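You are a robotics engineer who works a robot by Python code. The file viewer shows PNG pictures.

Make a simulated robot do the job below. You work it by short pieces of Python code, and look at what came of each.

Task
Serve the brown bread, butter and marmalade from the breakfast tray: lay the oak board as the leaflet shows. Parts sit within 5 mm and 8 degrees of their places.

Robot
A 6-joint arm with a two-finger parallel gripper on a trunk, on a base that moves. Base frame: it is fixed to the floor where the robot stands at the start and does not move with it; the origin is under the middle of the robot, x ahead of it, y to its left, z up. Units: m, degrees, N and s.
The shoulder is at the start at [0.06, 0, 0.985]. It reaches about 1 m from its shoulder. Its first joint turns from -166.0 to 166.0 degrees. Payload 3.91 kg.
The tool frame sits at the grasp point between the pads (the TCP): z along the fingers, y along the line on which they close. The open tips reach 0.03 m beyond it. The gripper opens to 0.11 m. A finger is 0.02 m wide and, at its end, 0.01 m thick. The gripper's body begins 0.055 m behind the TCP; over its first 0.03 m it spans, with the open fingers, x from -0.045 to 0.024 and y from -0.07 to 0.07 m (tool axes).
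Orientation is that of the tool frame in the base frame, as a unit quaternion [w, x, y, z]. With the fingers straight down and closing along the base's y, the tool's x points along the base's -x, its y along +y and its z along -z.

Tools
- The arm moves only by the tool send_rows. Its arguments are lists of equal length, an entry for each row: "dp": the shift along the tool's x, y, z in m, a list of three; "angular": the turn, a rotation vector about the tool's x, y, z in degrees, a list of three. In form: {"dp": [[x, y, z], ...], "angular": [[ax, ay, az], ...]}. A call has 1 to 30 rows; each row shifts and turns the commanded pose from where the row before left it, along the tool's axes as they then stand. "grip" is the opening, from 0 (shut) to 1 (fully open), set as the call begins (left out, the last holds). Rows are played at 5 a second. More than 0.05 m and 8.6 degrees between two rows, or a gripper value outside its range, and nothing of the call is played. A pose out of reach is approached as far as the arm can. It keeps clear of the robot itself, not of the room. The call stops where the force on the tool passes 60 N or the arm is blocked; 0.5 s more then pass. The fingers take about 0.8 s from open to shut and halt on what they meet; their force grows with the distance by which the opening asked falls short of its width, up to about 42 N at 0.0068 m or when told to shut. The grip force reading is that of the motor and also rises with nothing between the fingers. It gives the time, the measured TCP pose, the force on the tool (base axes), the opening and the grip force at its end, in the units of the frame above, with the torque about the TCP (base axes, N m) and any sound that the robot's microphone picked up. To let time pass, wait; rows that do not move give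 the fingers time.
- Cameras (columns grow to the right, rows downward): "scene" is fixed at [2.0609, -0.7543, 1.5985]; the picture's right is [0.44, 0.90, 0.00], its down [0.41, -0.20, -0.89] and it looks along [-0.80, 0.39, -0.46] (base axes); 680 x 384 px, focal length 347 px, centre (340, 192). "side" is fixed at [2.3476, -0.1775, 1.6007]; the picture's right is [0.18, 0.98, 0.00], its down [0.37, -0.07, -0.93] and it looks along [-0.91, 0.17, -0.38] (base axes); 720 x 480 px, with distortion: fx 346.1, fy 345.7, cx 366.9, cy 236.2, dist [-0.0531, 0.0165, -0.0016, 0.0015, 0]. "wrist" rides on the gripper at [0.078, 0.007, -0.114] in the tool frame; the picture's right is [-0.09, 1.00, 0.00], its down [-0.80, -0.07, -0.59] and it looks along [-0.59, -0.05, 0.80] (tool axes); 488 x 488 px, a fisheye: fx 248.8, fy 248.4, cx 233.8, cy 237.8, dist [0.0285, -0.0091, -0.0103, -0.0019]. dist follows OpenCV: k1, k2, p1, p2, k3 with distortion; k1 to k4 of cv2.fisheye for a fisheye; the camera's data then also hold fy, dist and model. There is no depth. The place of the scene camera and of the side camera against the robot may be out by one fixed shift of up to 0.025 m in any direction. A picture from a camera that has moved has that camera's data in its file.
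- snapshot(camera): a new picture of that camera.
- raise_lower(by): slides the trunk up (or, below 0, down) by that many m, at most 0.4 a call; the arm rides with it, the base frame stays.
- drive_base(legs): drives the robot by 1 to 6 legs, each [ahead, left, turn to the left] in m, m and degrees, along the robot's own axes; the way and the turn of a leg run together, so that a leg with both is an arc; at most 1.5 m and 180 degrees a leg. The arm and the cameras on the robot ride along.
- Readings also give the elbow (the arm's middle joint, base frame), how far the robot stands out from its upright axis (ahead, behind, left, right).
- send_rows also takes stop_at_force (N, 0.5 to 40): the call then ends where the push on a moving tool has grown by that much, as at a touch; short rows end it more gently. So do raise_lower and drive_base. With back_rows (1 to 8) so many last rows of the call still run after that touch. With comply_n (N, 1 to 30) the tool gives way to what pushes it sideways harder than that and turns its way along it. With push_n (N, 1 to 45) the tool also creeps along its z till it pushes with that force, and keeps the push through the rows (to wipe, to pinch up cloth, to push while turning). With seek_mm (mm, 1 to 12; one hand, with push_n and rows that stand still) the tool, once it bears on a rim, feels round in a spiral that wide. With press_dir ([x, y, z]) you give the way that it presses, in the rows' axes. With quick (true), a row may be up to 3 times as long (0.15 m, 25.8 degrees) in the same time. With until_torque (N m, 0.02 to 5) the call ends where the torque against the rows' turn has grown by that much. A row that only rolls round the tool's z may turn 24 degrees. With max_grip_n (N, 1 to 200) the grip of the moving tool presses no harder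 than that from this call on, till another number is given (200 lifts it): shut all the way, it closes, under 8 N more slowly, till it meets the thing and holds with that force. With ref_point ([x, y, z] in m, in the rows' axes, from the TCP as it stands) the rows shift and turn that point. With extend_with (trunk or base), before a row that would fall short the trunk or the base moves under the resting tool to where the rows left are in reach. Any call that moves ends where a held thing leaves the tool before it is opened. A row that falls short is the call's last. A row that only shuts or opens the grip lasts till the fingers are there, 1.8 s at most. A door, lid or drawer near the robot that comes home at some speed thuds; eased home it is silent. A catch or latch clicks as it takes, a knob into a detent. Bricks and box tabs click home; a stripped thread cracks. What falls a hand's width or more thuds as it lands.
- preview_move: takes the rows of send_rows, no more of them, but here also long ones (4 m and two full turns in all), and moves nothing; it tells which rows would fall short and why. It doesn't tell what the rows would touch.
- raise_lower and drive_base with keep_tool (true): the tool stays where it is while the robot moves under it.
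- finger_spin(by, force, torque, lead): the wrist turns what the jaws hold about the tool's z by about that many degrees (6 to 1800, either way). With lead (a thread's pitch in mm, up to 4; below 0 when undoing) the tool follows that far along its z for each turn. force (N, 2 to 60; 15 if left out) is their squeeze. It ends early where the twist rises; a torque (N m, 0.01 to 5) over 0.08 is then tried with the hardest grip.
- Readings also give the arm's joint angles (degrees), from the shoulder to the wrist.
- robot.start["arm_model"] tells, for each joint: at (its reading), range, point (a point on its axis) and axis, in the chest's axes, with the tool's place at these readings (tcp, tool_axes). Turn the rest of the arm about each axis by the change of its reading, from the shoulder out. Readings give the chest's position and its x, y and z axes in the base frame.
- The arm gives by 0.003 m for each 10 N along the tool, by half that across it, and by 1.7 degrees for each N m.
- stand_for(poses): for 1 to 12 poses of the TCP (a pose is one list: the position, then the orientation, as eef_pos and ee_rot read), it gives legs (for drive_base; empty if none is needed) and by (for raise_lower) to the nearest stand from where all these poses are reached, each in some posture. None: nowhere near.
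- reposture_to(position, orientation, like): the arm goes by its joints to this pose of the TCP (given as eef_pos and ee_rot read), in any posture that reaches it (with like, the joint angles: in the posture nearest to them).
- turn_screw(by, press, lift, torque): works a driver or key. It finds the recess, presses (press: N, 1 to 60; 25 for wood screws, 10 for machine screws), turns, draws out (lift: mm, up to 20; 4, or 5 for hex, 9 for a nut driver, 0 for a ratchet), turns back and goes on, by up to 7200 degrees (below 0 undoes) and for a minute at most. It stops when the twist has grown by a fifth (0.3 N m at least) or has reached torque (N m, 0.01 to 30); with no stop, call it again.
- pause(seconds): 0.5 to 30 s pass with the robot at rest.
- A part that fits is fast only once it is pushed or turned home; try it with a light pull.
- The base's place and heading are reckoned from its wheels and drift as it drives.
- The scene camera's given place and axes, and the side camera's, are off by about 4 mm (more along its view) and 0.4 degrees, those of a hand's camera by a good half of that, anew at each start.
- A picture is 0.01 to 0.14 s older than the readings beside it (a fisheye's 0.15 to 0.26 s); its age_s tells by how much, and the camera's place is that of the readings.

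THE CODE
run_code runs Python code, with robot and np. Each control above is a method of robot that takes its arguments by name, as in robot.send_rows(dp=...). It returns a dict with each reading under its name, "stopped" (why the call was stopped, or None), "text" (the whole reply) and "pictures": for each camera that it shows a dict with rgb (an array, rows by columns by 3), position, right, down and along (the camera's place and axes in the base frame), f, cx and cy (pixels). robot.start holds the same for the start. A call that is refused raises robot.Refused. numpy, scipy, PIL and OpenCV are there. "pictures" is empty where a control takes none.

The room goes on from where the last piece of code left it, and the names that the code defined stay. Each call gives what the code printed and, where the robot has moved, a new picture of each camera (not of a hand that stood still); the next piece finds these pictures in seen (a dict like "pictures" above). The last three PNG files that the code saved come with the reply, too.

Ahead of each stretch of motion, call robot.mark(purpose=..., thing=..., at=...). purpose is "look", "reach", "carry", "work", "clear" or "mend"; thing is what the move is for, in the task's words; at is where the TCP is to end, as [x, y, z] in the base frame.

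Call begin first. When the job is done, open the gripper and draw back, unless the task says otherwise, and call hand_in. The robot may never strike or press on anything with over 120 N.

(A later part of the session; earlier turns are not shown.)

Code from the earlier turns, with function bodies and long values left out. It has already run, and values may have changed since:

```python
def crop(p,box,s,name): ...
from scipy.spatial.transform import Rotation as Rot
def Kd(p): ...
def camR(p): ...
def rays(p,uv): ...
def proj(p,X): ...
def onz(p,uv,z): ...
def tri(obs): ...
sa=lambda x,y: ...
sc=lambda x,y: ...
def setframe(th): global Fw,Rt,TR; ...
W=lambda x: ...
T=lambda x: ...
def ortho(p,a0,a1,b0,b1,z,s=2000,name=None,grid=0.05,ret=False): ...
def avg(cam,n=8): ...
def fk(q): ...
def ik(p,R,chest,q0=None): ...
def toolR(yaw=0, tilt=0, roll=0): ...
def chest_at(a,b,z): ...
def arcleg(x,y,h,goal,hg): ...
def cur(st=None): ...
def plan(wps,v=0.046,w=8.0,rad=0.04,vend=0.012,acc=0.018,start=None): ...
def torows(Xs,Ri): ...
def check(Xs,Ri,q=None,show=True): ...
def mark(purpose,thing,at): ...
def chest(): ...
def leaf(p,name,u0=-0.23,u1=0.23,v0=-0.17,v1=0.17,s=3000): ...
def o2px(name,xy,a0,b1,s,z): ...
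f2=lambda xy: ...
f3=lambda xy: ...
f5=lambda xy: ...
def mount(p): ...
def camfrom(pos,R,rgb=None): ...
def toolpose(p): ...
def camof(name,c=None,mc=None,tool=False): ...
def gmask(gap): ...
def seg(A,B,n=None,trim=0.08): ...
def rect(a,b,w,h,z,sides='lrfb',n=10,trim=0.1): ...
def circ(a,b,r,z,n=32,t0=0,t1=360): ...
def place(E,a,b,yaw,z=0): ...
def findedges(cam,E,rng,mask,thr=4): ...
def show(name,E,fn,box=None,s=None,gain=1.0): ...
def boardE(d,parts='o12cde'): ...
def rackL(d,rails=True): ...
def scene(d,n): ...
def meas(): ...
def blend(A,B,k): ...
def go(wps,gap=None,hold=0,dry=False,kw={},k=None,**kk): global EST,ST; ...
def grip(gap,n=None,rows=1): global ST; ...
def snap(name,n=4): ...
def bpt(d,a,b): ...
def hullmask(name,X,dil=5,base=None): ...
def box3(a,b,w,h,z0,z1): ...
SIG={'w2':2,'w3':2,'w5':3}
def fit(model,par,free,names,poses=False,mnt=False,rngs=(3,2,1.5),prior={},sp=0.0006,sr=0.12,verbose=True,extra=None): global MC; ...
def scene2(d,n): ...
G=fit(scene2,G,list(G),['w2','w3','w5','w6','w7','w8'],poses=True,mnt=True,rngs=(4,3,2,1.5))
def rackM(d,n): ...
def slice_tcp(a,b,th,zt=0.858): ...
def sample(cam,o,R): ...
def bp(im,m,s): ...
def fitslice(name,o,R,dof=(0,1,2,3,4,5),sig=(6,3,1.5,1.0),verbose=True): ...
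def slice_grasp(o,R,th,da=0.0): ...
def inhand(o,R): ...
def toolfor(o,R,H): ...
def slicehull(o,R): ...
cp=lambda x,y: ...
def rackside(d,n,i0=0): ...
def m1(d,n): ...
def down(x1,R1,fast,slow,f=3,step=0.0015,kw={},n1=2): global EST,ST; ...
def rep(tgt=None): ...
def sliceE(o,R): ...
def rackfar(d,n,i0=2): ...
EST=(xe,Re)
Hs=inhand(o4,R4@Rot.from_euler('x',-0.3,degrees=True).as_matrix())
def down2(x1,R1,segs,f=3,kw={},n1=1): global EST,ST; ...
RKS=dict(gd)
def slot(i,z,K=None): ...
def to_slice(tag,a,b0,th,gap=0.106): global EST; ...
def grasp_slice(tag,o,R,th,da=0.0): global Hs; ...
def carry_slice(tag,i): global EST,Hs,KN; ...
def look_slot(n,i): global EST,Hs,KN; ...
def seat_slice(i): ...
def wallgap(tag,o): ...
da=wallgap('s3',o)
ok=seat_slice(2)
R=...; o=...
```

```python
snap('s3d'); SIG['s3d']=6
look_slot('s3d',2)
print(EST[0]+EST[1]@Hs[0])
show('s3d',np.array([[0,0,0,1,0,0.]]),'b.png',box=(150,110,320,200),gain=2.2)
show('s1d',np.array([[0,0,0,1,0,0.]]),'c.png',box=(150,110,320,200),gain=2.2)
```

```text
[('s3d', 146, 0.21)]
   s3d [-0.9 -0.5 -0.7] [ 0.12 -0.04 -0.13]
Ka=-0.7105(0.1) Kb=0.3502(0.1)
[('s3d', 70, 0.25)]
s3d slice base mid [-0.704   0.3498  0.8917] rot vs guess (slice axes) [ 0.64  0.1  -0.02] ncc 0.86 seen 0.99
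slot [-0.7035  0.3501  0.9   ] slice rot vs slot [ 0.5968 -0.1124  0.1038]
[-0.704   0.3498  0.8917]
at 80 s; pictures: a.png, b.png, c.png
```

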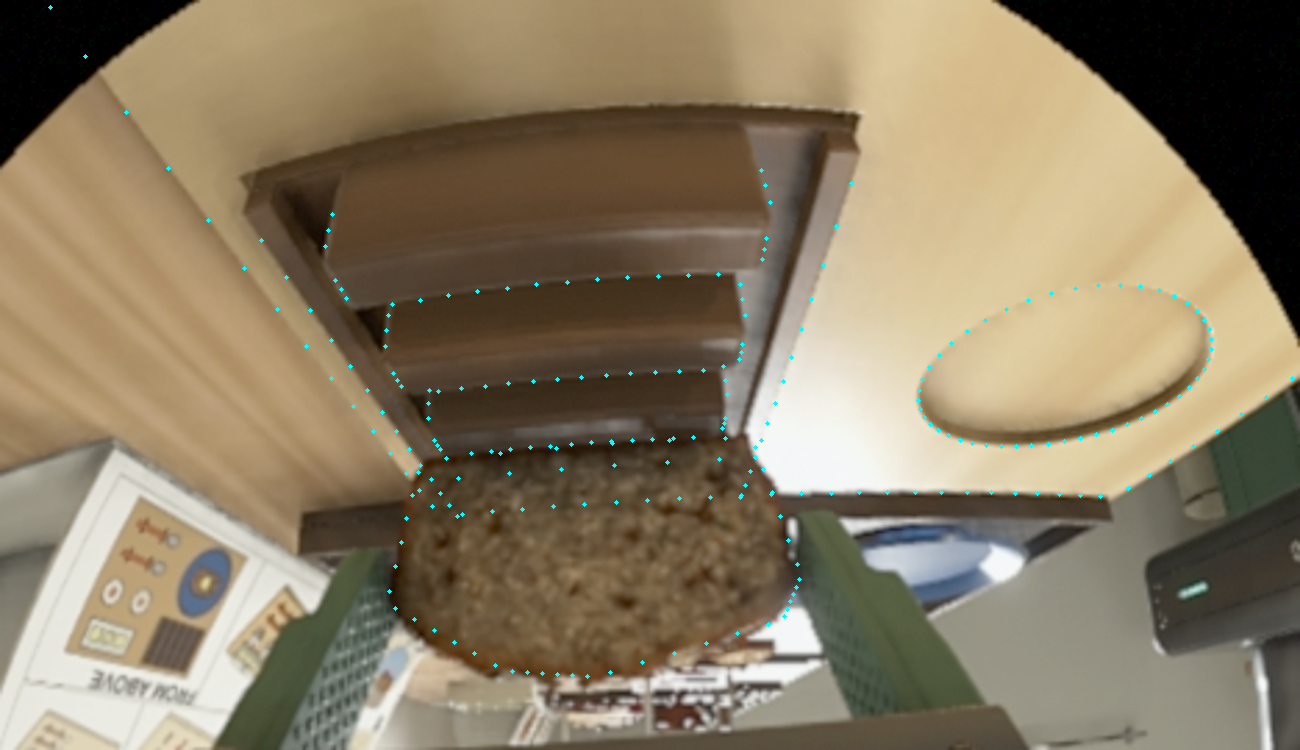

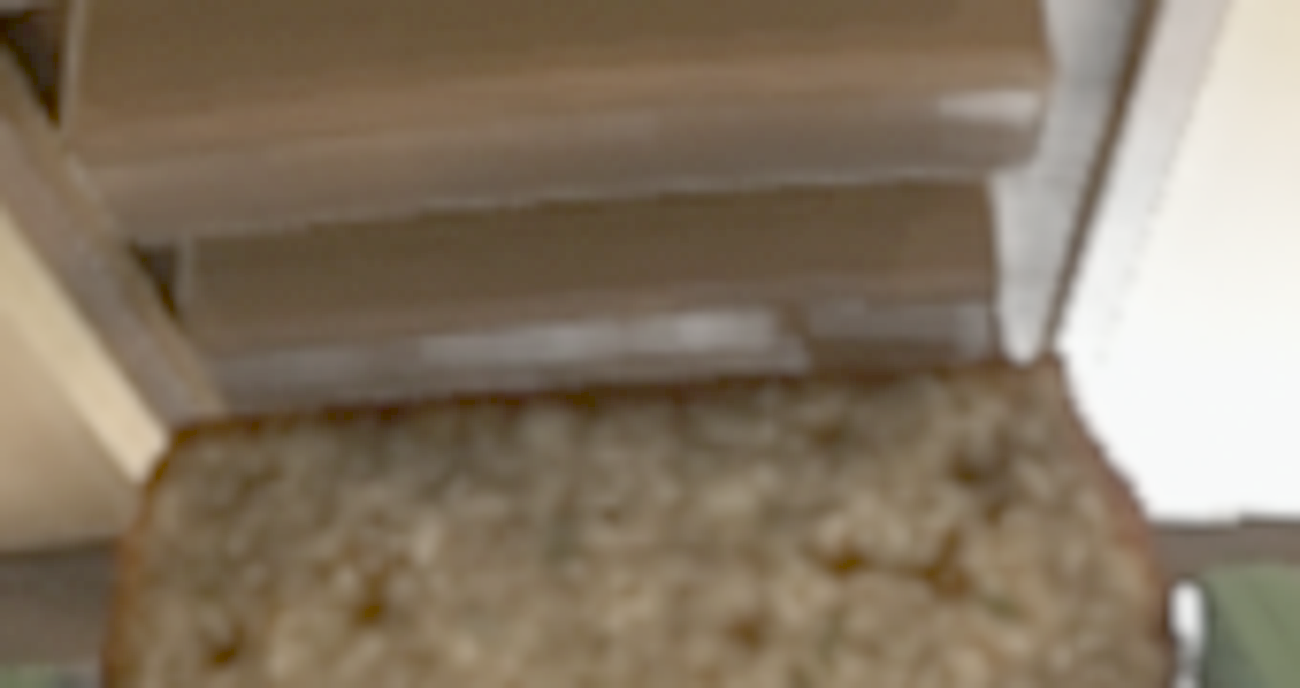

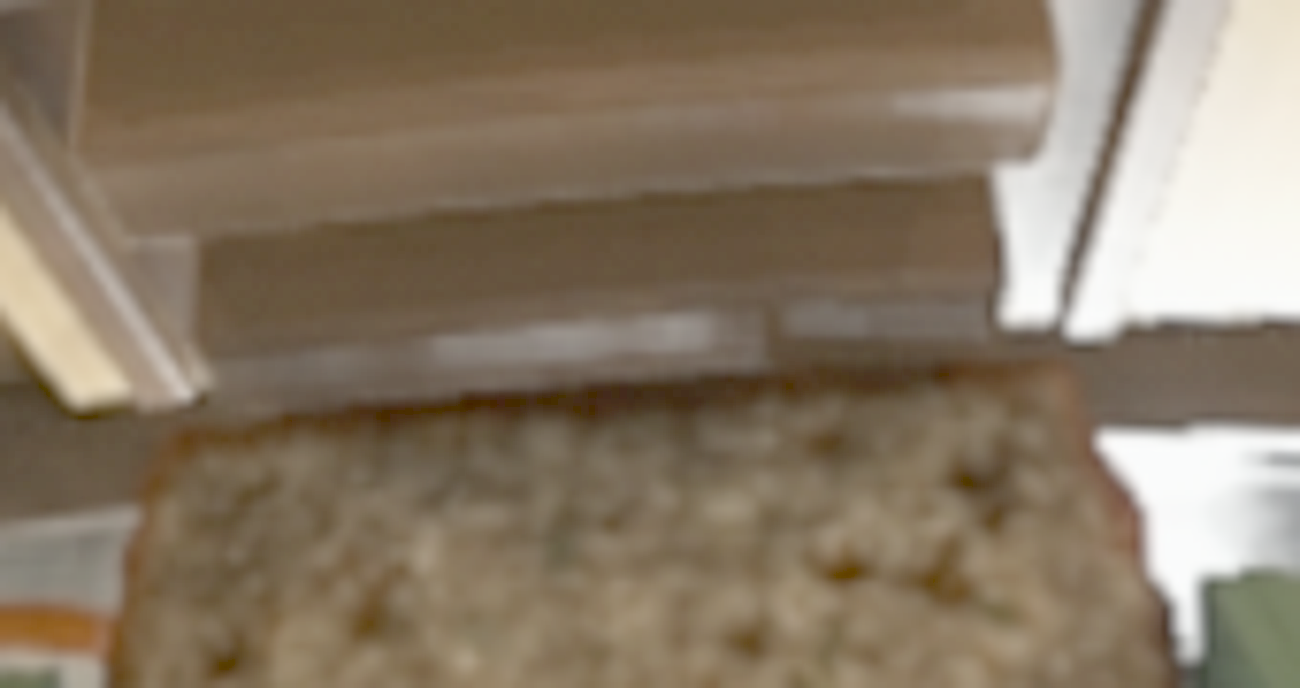

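```python
oo,RR=slot(2,0.8935,KN); oo[0]+=0.0010
x1,R1=toolfor(oo,RR,Hs); print(x1-EST[0])
mark('mend','bread slice',x1-[0,0,0.023])
down2(x1,R1,[(0.004,0.002),(0.015,0.005),(0.010,0.002)],f=3,n1=2)
z=(EST[0]+EST[1]@Hs[0])[2]; print(z)
def seat_slice(i):
    oo,RR=slot(i,0.897,KN); oo[0]+=0.0015
    x1,R1=toolfor(oo,RR,Hs); print('shift',x1-EST[0])
    down2(x1,R1,[(0.006,0.003),(0.016,0.005),(0.010,0.002)],f=3,n1=2)
    z=(EST[0]+EST[1]@Hs[0])[2]; print('slice base z',z); return z<0.873
if z<0.873:
    mark('clear','bread slice',EST[0]+[0,0,0.05]); grip(0.106)
    o,R=to_slice('s4',-1.2590,0.1935,45)
```

```text
[0.0013 0.0004 0.0019]
t 83.1 meas [-0.6864  0.3498  0.923 ] err mm [-1.5  0.2  8. ] deg [ 0.1  -0.06  0.31] F [ 0.5 -0.7  0.7] M [-0.07  0.03  0.01] gap 0.097 gf 9.9 stopped stopped in row 11: the force on the tool changed by as much as was asked; t
EST [-0.685   0.3496  0.9213]
0.8708197312031564
t 83.9 meas [-0.6877  0.3489  0.9232] err mm [-2.7 -0.7  1.9] deg [ 0.02 -0.05  0.37] F [0.2 0.5 0.6] M [-0.02 -0.   -0.01] gap 0.1058 gf 0.1 stopped 
   > mean force: [-0.15, 0.0, 0.24]
t 89.2 meas [-1.2589  0.245   0.9212] err mm [ 0.1  1.4 -0. ] deg [-0.03 -0.07  0.17] F [-0.1 -0.1  0.7] M [-0.04  0.04  0.02] gap 0.1058 gf 0.1 stopped 
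   > mean force: [-0.05, -0.05, 0.27]
s4a slice base mid [-1.2615  0.192   0.8694] rot vs guess (slice axes) [ 0.    0.   -0.44] ncc 0.98 seen 1.00
at 89 s; pictures: scene, wrist, side, a.png
```

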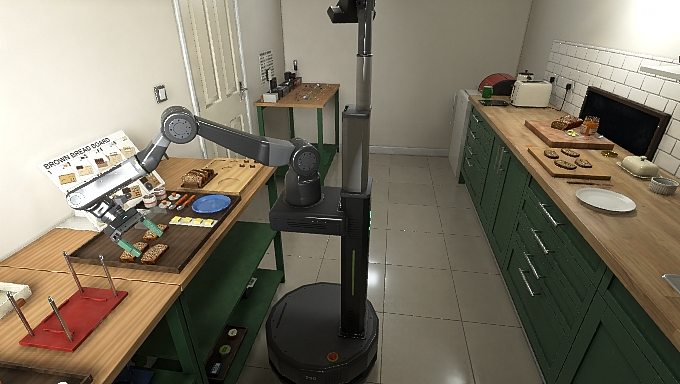

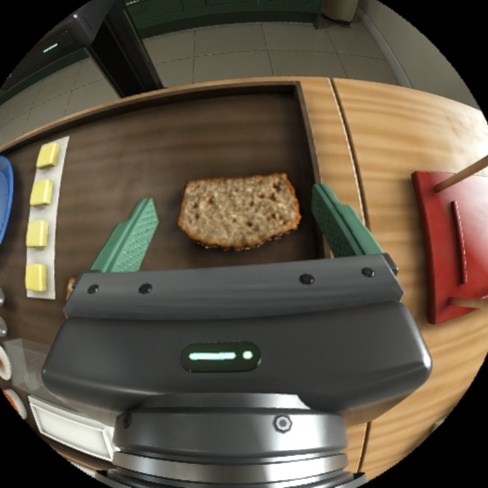

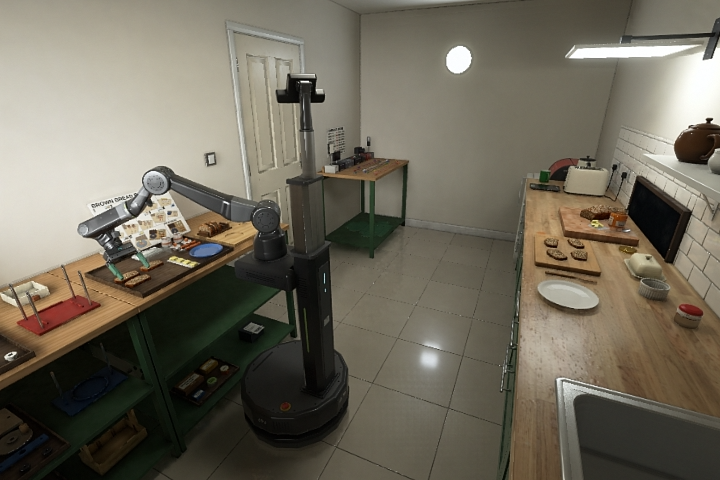

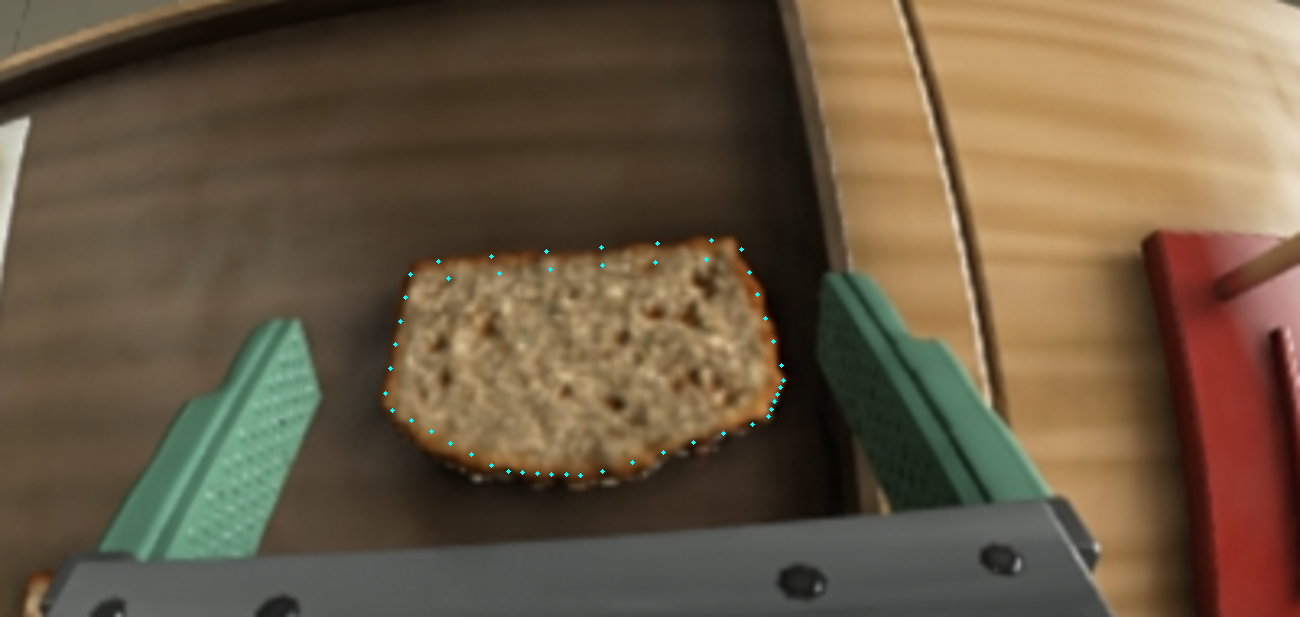

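```python
da=wallgap('s4',o); print(da)
if grasp_slice('s4',o,R,45,da): carry_slice('s4',3)
```

```text
a=-1.3247(0.2)
[('s4a', 14, 0.34)]
gap to wall 0.014672838623679407
0.0021635806881601383
t 90.9 meas [-1.2592  0.2433  0.8865] err mm [-0.2  1.2 -0.6] deg [-0.11 -0.09  0.21] F [-0.  -1.   0.4] M [-0.07  0.03  0.05] gap 0.1057 gf 0.0 stopped 
t 92.4 meas [-1.259   0.2427  0.8869] err mm [-0.   0.3 -0.1] deg [-0.31 -0.25 -0.31] F [-0.2  0.5  0.1] M [0.01 0.03 0.01] gap 0.0972 gf 10.0 stopped 
   > mean force: [0.09, 0.11, 0.41]
s4b slice base mid [-1.2596  0.192   0.8693] rot vs guess (slice axes) [0.   0.   0.09] ncc 0.96 seen 0.99
in hand [0.0231 0.0003 0.0481]
t 97.7 meas [-0.658   0.349   0.9539] err mm [ 0.7 -1.8 -1.5] deg [-0.15  0.22 -0.28] F [ 0.1 -0.3 -0.3] M [ 0.01 -0.02 -0.01] gap 0.0972 gf 9.7 stopped 
   > mean force: [-0.05, 0.05, -0.18]

[('s4c', 119, 0.2)]
   s4c [-0.2 -0.   0.7] [ 0.09 -0.08 -0.31]
Ka=-0.7106(0.2) Kb=0.3502(0.1)
[('s4c', 45, 0.26)]
s4c slice base mid [-0.6731  0.3495  0.9033] rot vs guess (slice axes) [ 0.59  0.05 -0.25] ncc 0.89 seen 0.99
slot [-0.6736  0.3502  0.9   ] slice rot vs slot [ 0.644  -0.5081 -0.2472]
at 98 s; pictures: scene, wrist, side, a.png
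```

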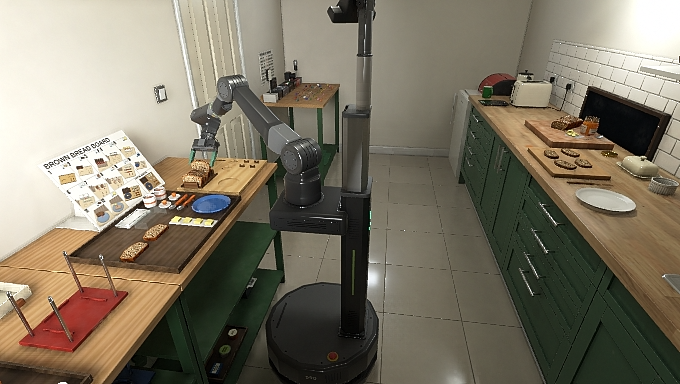

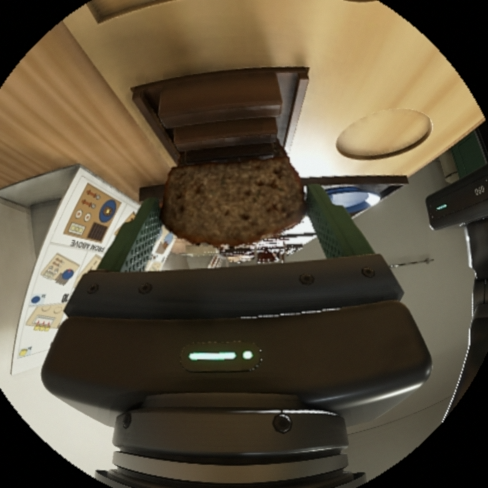

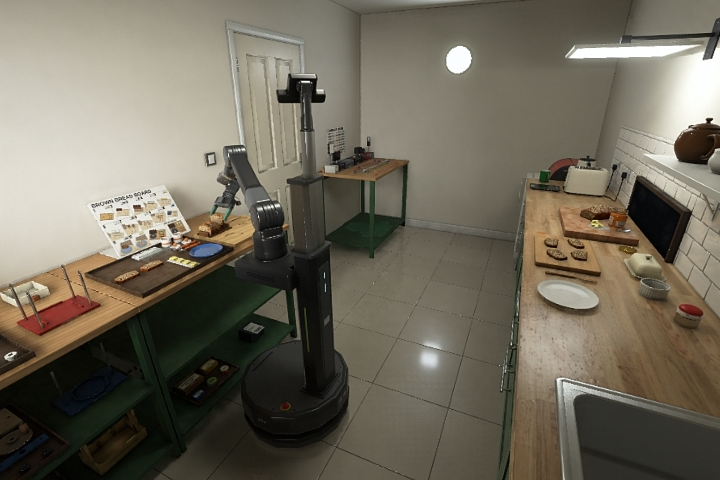

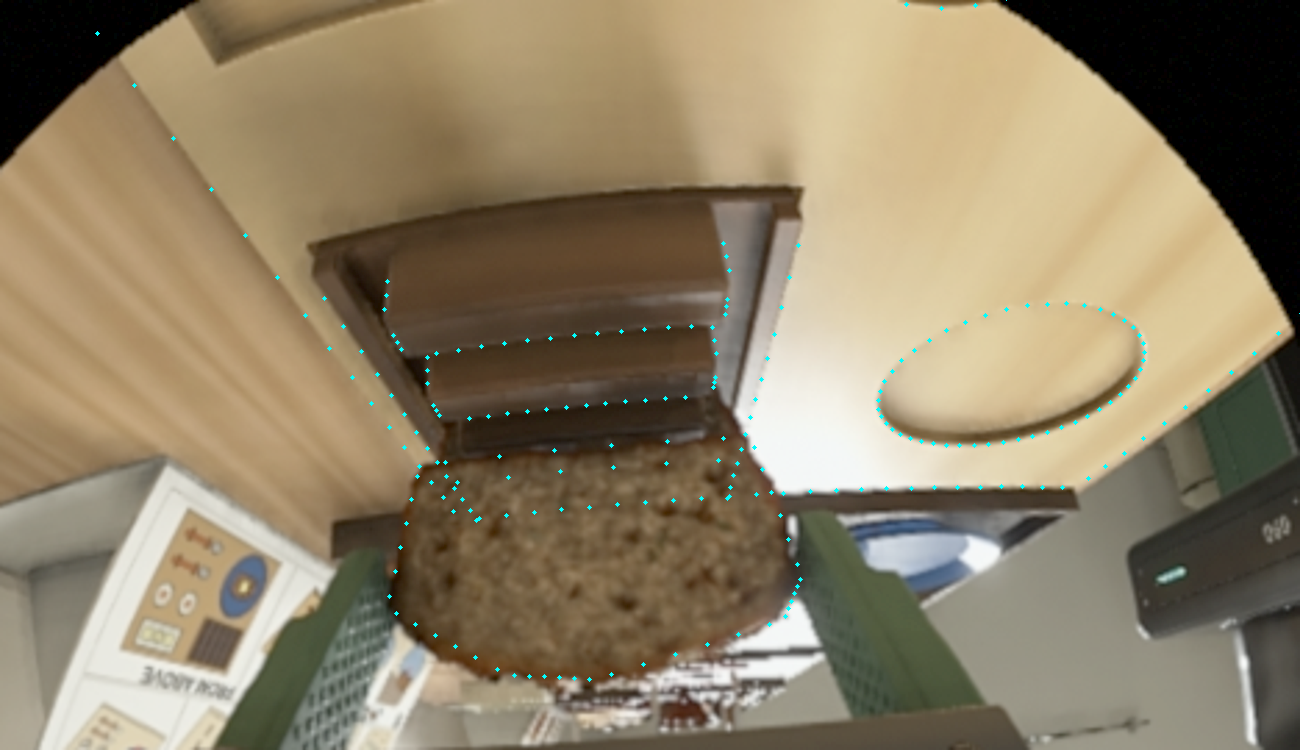

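```python
ok=seat_slice(3)
if ok:
    mark('clear','bread slice',EST[0]+[0,0,0.05]); grip(0.106)
    o,R=to_slice('s5',-1.2592,0.2695,38)
```

```text
shift [ 0.0007  0.0006 -0.0062]
t 100.6 meas [-0.657   0.3488  0.9217] err mm [-2.3 -0.9  6.8] deg [0.05 0.06 0.36] F [-0.6  0.3  0.8] M [-0.03 -0.02  0.  ] gap 0.0972 gf 10.4 stopped stopped in row 12: the force on the tool changed by as much as was asked; t
EST [-0.6547  0.3498  0.9211]
slice base z 0.8711176992382919
t 101.2 meas [-0.6569  0.3495  0.9217] err mm [-2.2 -0.3  0.7] deg [0.02 0.11 0.34] F [0.3 0.2 0.2] M [-0.01  0.01  0.02] gap 0.1061 gf 0.0 stopped 
   > mean force: [-0.09, -0.15, -0.06]
t 106.1 meas [-1.2597  0.3181  0.922 ] err mm [-0.5  2.  -0.8] deg [-0.01 -0.35 -0.16] F [ 0.5 -0.7  0.5] M [-0.02 -0.04  0.01] gap 0.1061 gf 0.1 stopped 
   > mean force: [-0.11, -0.19, -0.05]
s5a slice base mid [-1.2606  0.2688  0.869 ] rot vs guess (slice axes) [ 0.    0.   -0.63] ncc 0.99 seen 1.00
at 106 s; pictures: scene, wrist, side, a.png
```

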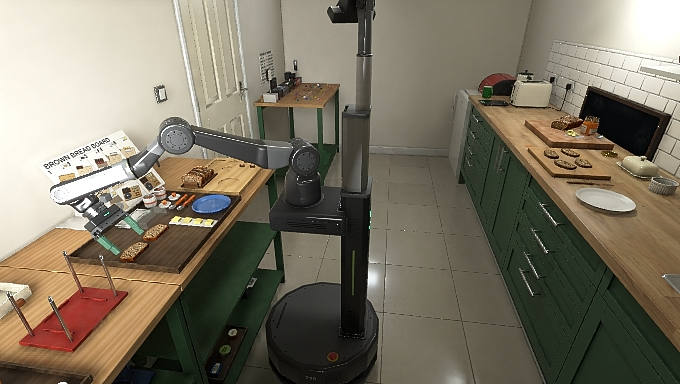

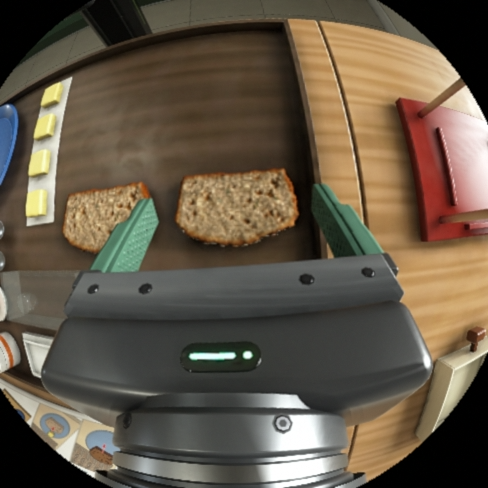

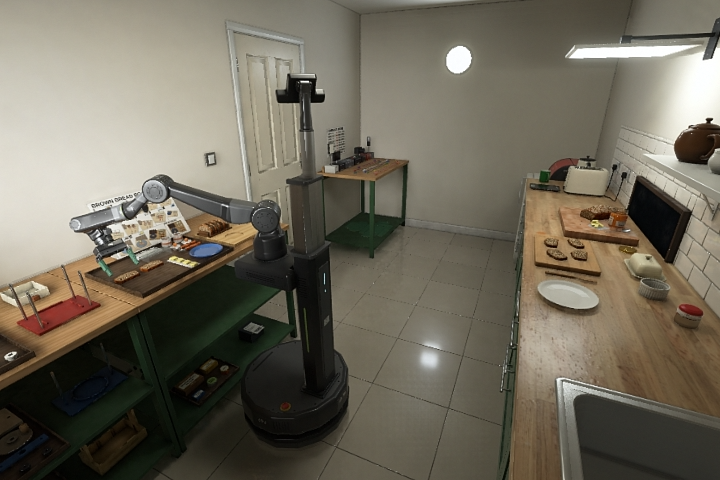

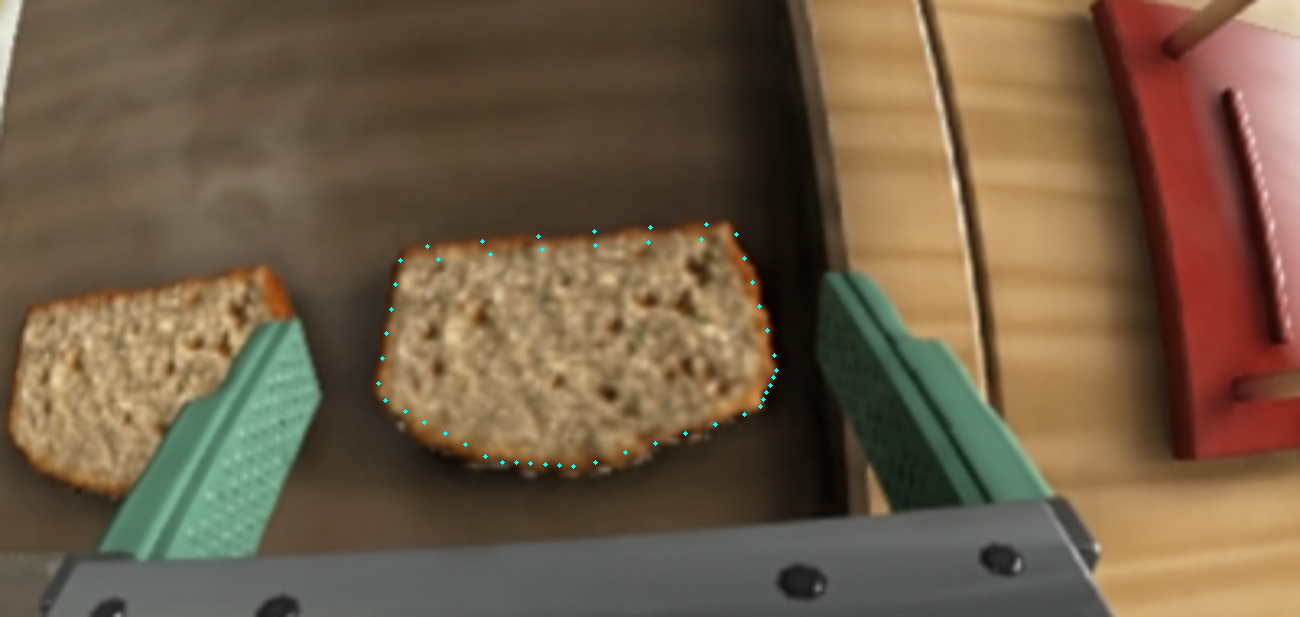

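```python
da=wallgap('s5',o); print(da)
if grasp_slice('s5',o,R,38,da): carry_slice('s5',4)
```

```text
a=-1.3239(0.2)
[('s5a', 16, 0.3)]
gap to wall 0.014807894982526104
0.00209605250873679
t 107.9 meas [-1.2571  0.315   0.8893] err mm [ 0.9 -0.4  0.9] deg [-0.07  0.09 -0.11] F [ 0.3  0.7 -0.5] M [-0.    0.02  0.04] gap 0.1061 gf 0.0 stopped 
t 109.2 meas [-1.2576  0.3152  0.8881] err mm [ 0.3 -0.1 -0.5] deg [-0.28 -0.12 -0.08] F [0.3 1.3 0.2] M [-0.01  0.01 -0.04] gap 0.0971 gf 9.1 stopped 
   > mean force: [-0.13, 0.36, 0.04]
s5b slice base mid [-1.2587  0.2688  0.8689] rot vs guess (slice axes) [ 0.    0.   -0.14] ncc 0.96 seen 0.99
in hand [0.0246 0.0004 0.0441]
t 114.4 meas [-0.6268  0.3518  0.9508] err mm [ 0.   1.  -0.7] deg [-0.19 -0.1  -0.1 ] F [ 1.4 -0.5 -0.1] M [ 0.01 -0.   -0.01] gap 0.0971 gf 8.8 stopped 
   > mean force: [0.1, -0.1, -0.51]

[('s5c', 101, 0.23)]
   s5c [-0.  -0.  -0.1] [-0.02  0.11 -0.2 ]
Ka=-0.7121(1.1) Kb=0.3503(0.2)
[('s5c', 16, 0.38)]
s5c slice base mid [-0.6438  0.3511  0.9029] rot vs guess (slice axes) [ 0.51  0.28 -0.21] ncc 0.89 seen 0.99
slot [-0.6451  0.3503  0.9   ] slice rot vs slot [ 0.5678 -0.0658 -0.3494]
at 114 s; pictures: scene, wrist, side, a.png
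```

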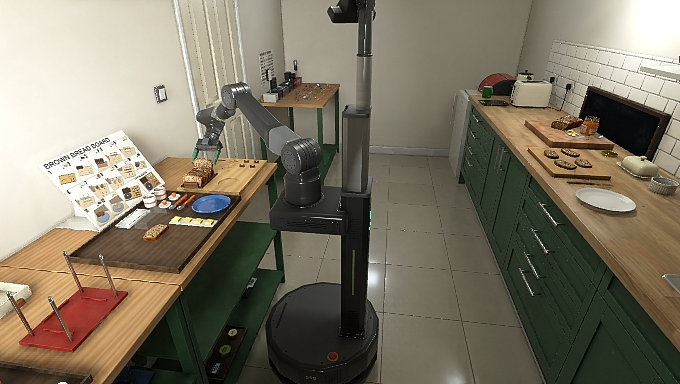

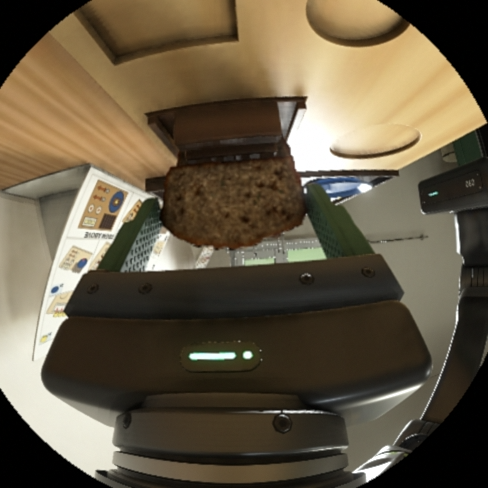

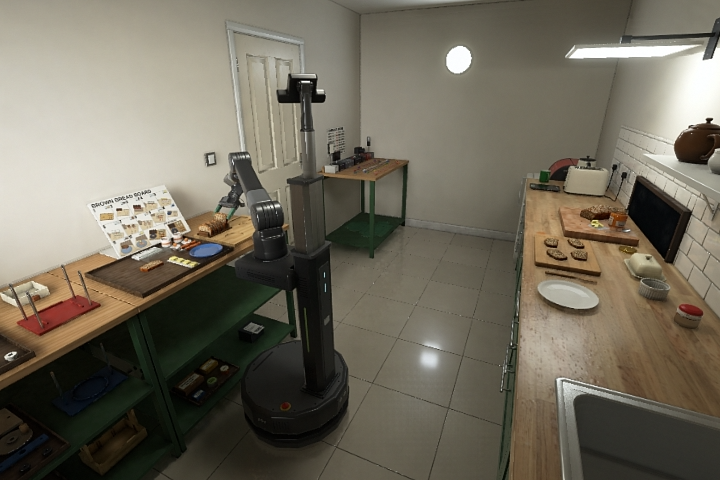

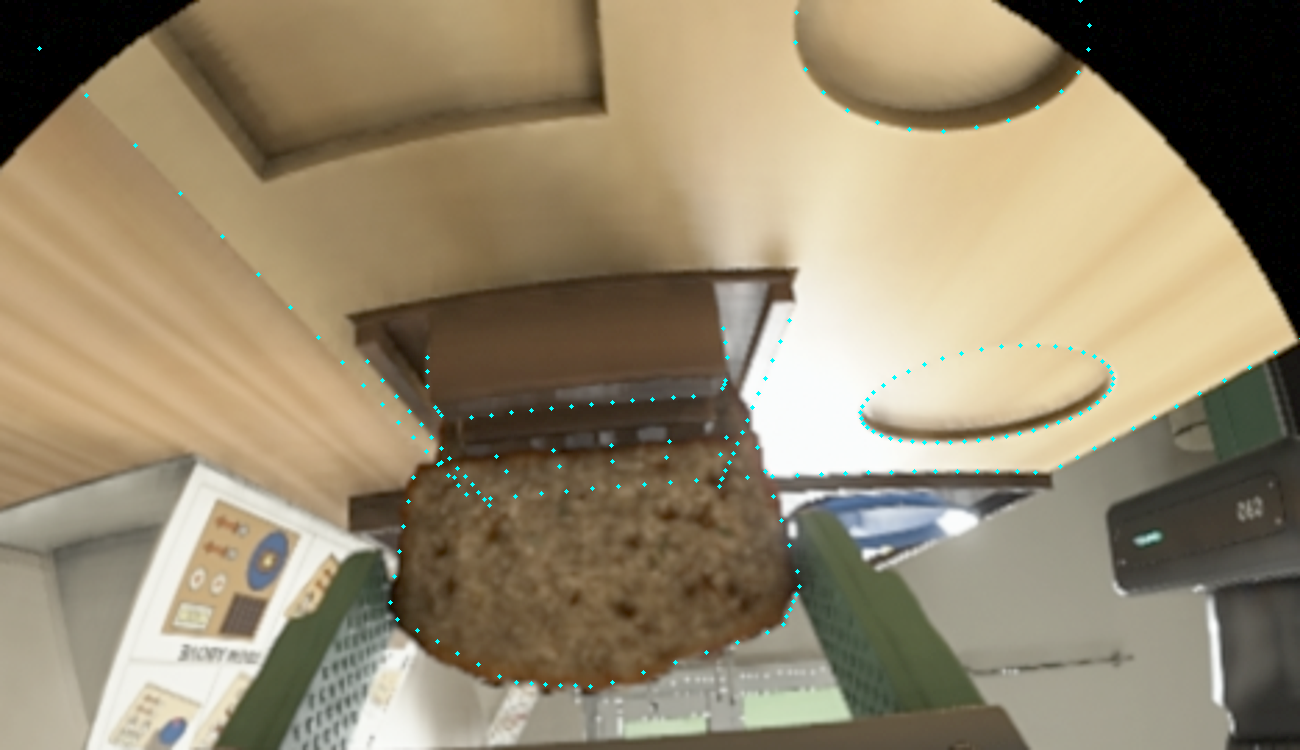

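```python
n='s5c'
fit(lambda d,n:np.vstack([boardE(G,'ocd2'),rackfar(RKS,n,5)]),RKS,[],[n],poses=True,rngs=(3,2,1.5),sr=0.03)
xe,Re=camof(n,tool=True); o3,R3=fitslice(n,xe+Re@Hs[0],Re@Hs[1]); EST=(xe,Re); Hs=inhand(o3,R3@Rot.from_euler('x',-0.3,degrees=True).as_matrix())
KN=dict(RKS); KN['Ka']=-0.7105
ok=seat_slice(4)
show('w6',np.array([[0,0,0,1,0,0.]]),'a.png',box=(0,100,150,270))
ortho(camof('w5'),-1.14,-0.96,0.32,0.50,0.863,5500,'b.png',grid=0.01)
ortho(camof('w6'),-1.14,-0.96,0.32,0.50,0.863,5500,'c.png',grid=0.01);
```

```text
[('s5c', 116, 0.24)]
   s5c [-0.1 -0.1 -0. ] [ 0.01  0.14 -0.2 ]
s5c slice base mid [-0.6439  0.351   0.9029] rot vs guess (slice axes) [ 0.36  0.01 -0.  ] ncc 0.89 seen 0.99
shift [ 0.0016 -0.0012 -0.0058]
t 117.3 meas [-0.6256  0.3486  0.9185] err mm [-3.4 -0.9  7.2] deg [ 0.03 -0.04  0.12] F [ 0.2 -0.6  0.5] M [-0.02 -0.02 -0.01] gap 0.0971 gf 9.7 stopped stopped in row 12: the force on the tool changed by as much as was asked; t
EST [-0.6223  0.3495  0.9167]
slice base z 0.8704755909421517
at 117 s; pictures: scene, wrist, side, a.png, b.png, c.png
```

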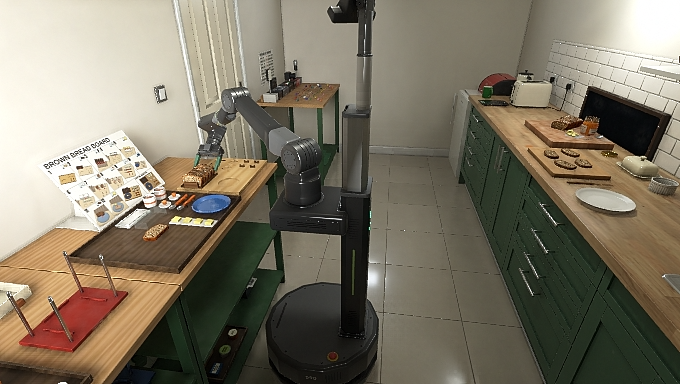

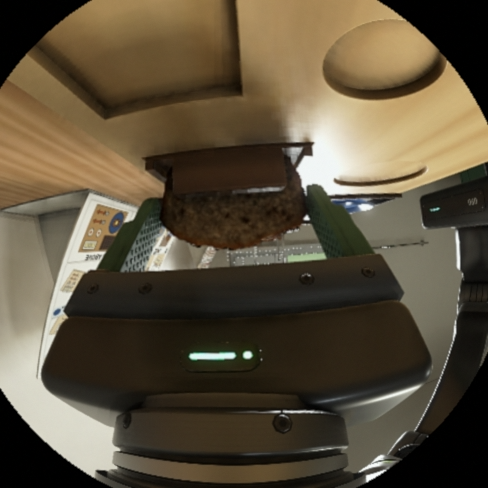

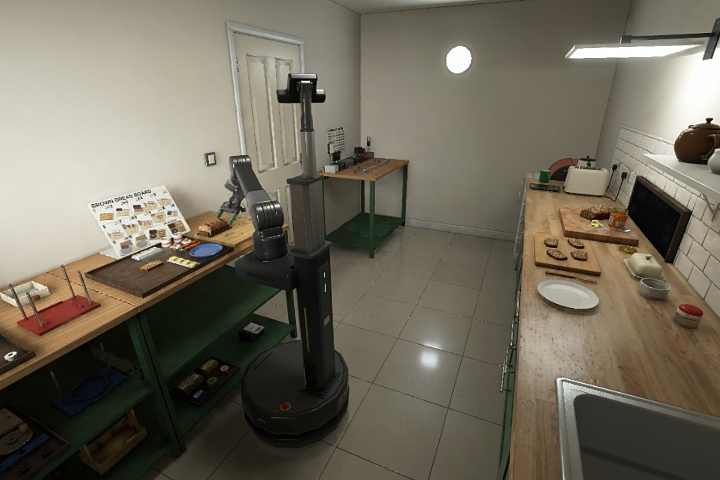

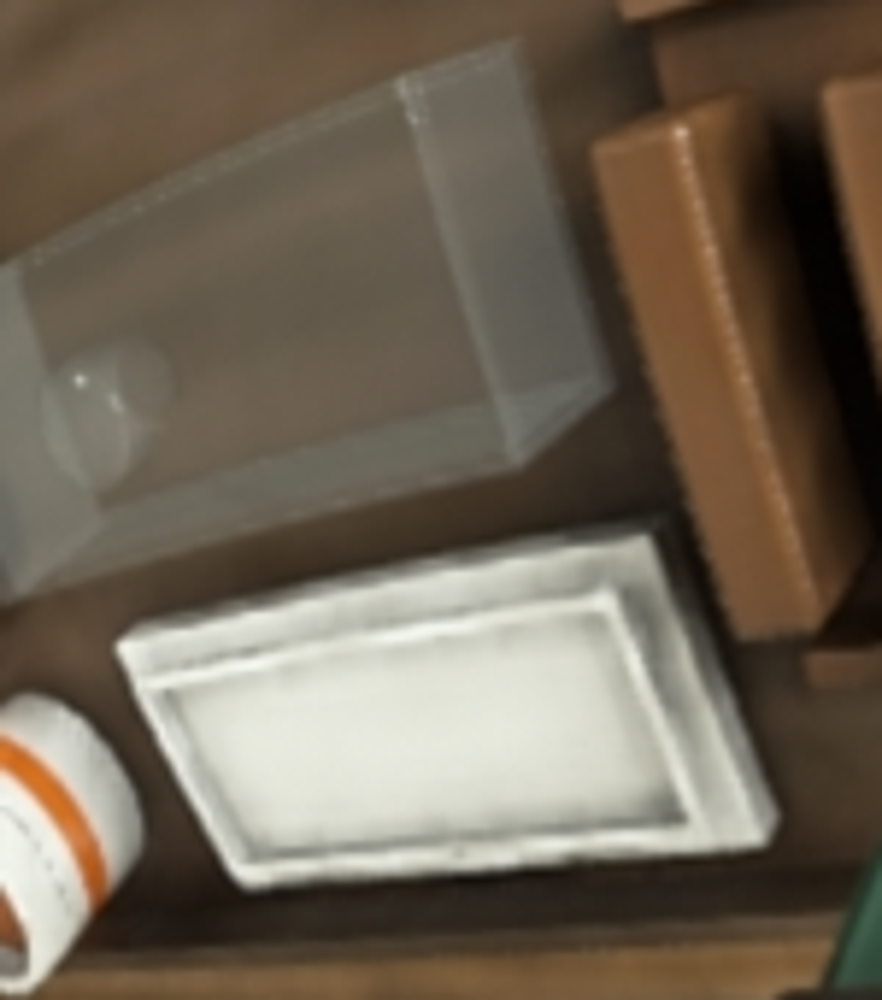

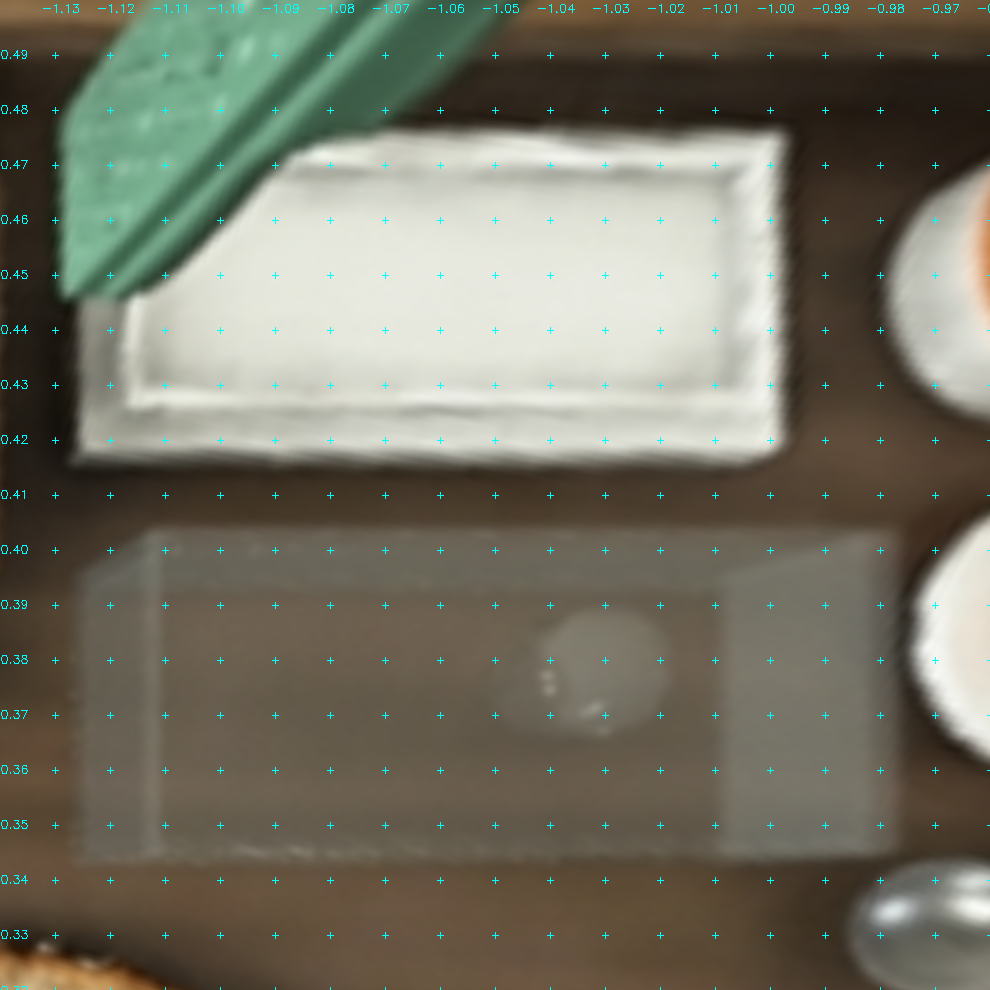

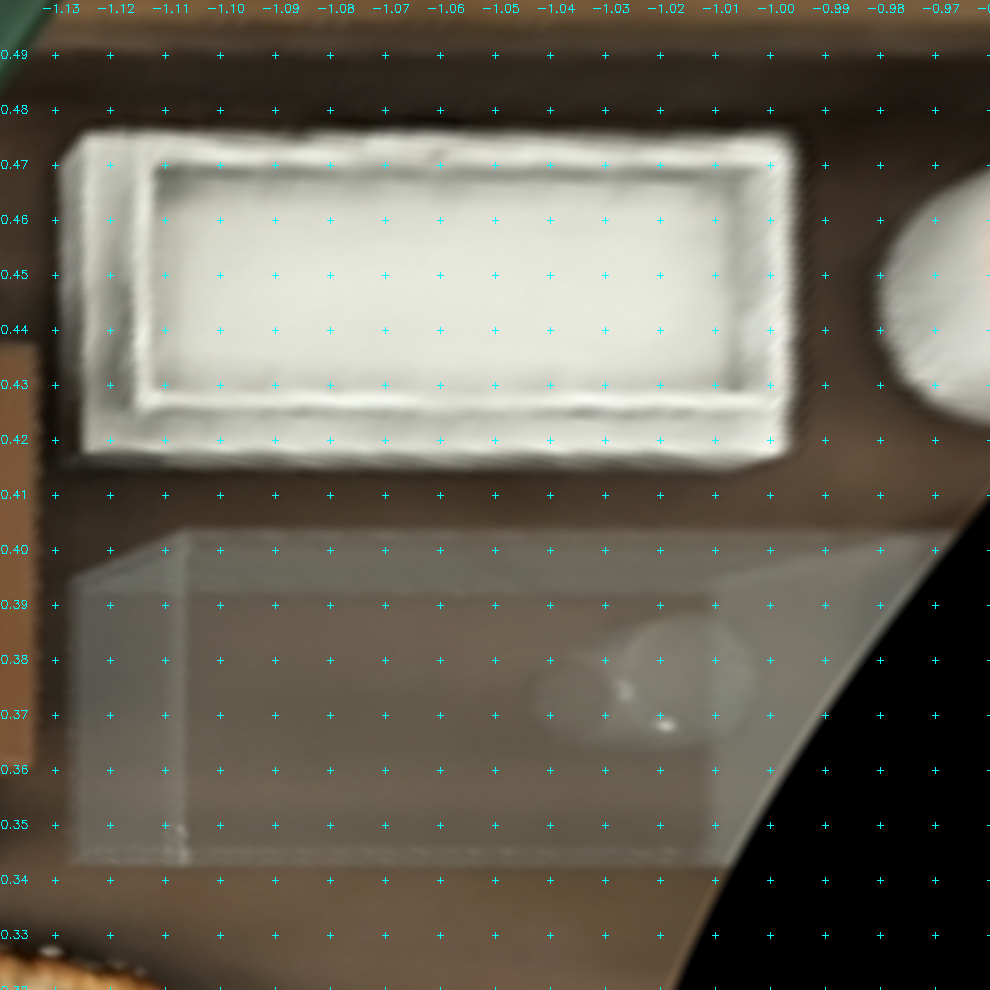

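```python
mark('clear','bread slice',EST[0]+[0,0,0.05]); grip(0.106)
EST=meas(); x=EST[0]
R90=toolR(90)
tg=np.array([-1.0615,0.4465,0.945])
mark('reach','butter dish',[tg[0],tg[1],0.895])
go([(x+[0.004,0,0.04],EST[1],0.015),(x+[-0.02,0.005,0.10],None,0.04),(tg+[0.06,-0.015,0.065],R90,0.05),(tg,R90)],gap=0.106,hold=3)
snap('d1')
ortho(camof('d1'),-1.15,-0.85,0.31,0.52,0.863,4500,'a.png',grid=0.01);
```

```text
t 118.1 meas [-0.625   0.3506  0.9181] err mm [-2.7  1.1  1.3] deg [-0.03 -0.05  0.12] F [ 0.2 -0.5  0.6] M [0.02 0.02 0.02] gap 0.106 gf 0.1 stopped 
   > mean force: [0.2, -0.04, -0.28]
t 122.5 meas [-1.0623  0.4439  0.9449] err mm [-0.8 -2.6 -0.1] deg [-0.04 -0.15  0.12] F [-1.1  0.1 -0.6] M [-0.01  0.   -0.03] gap 0.106 gf 0.1 stopped 
   > mean force: [-0.15, -0.05, 0.09]
at 123 s; pictures: scene, wrist, side, a.png
```

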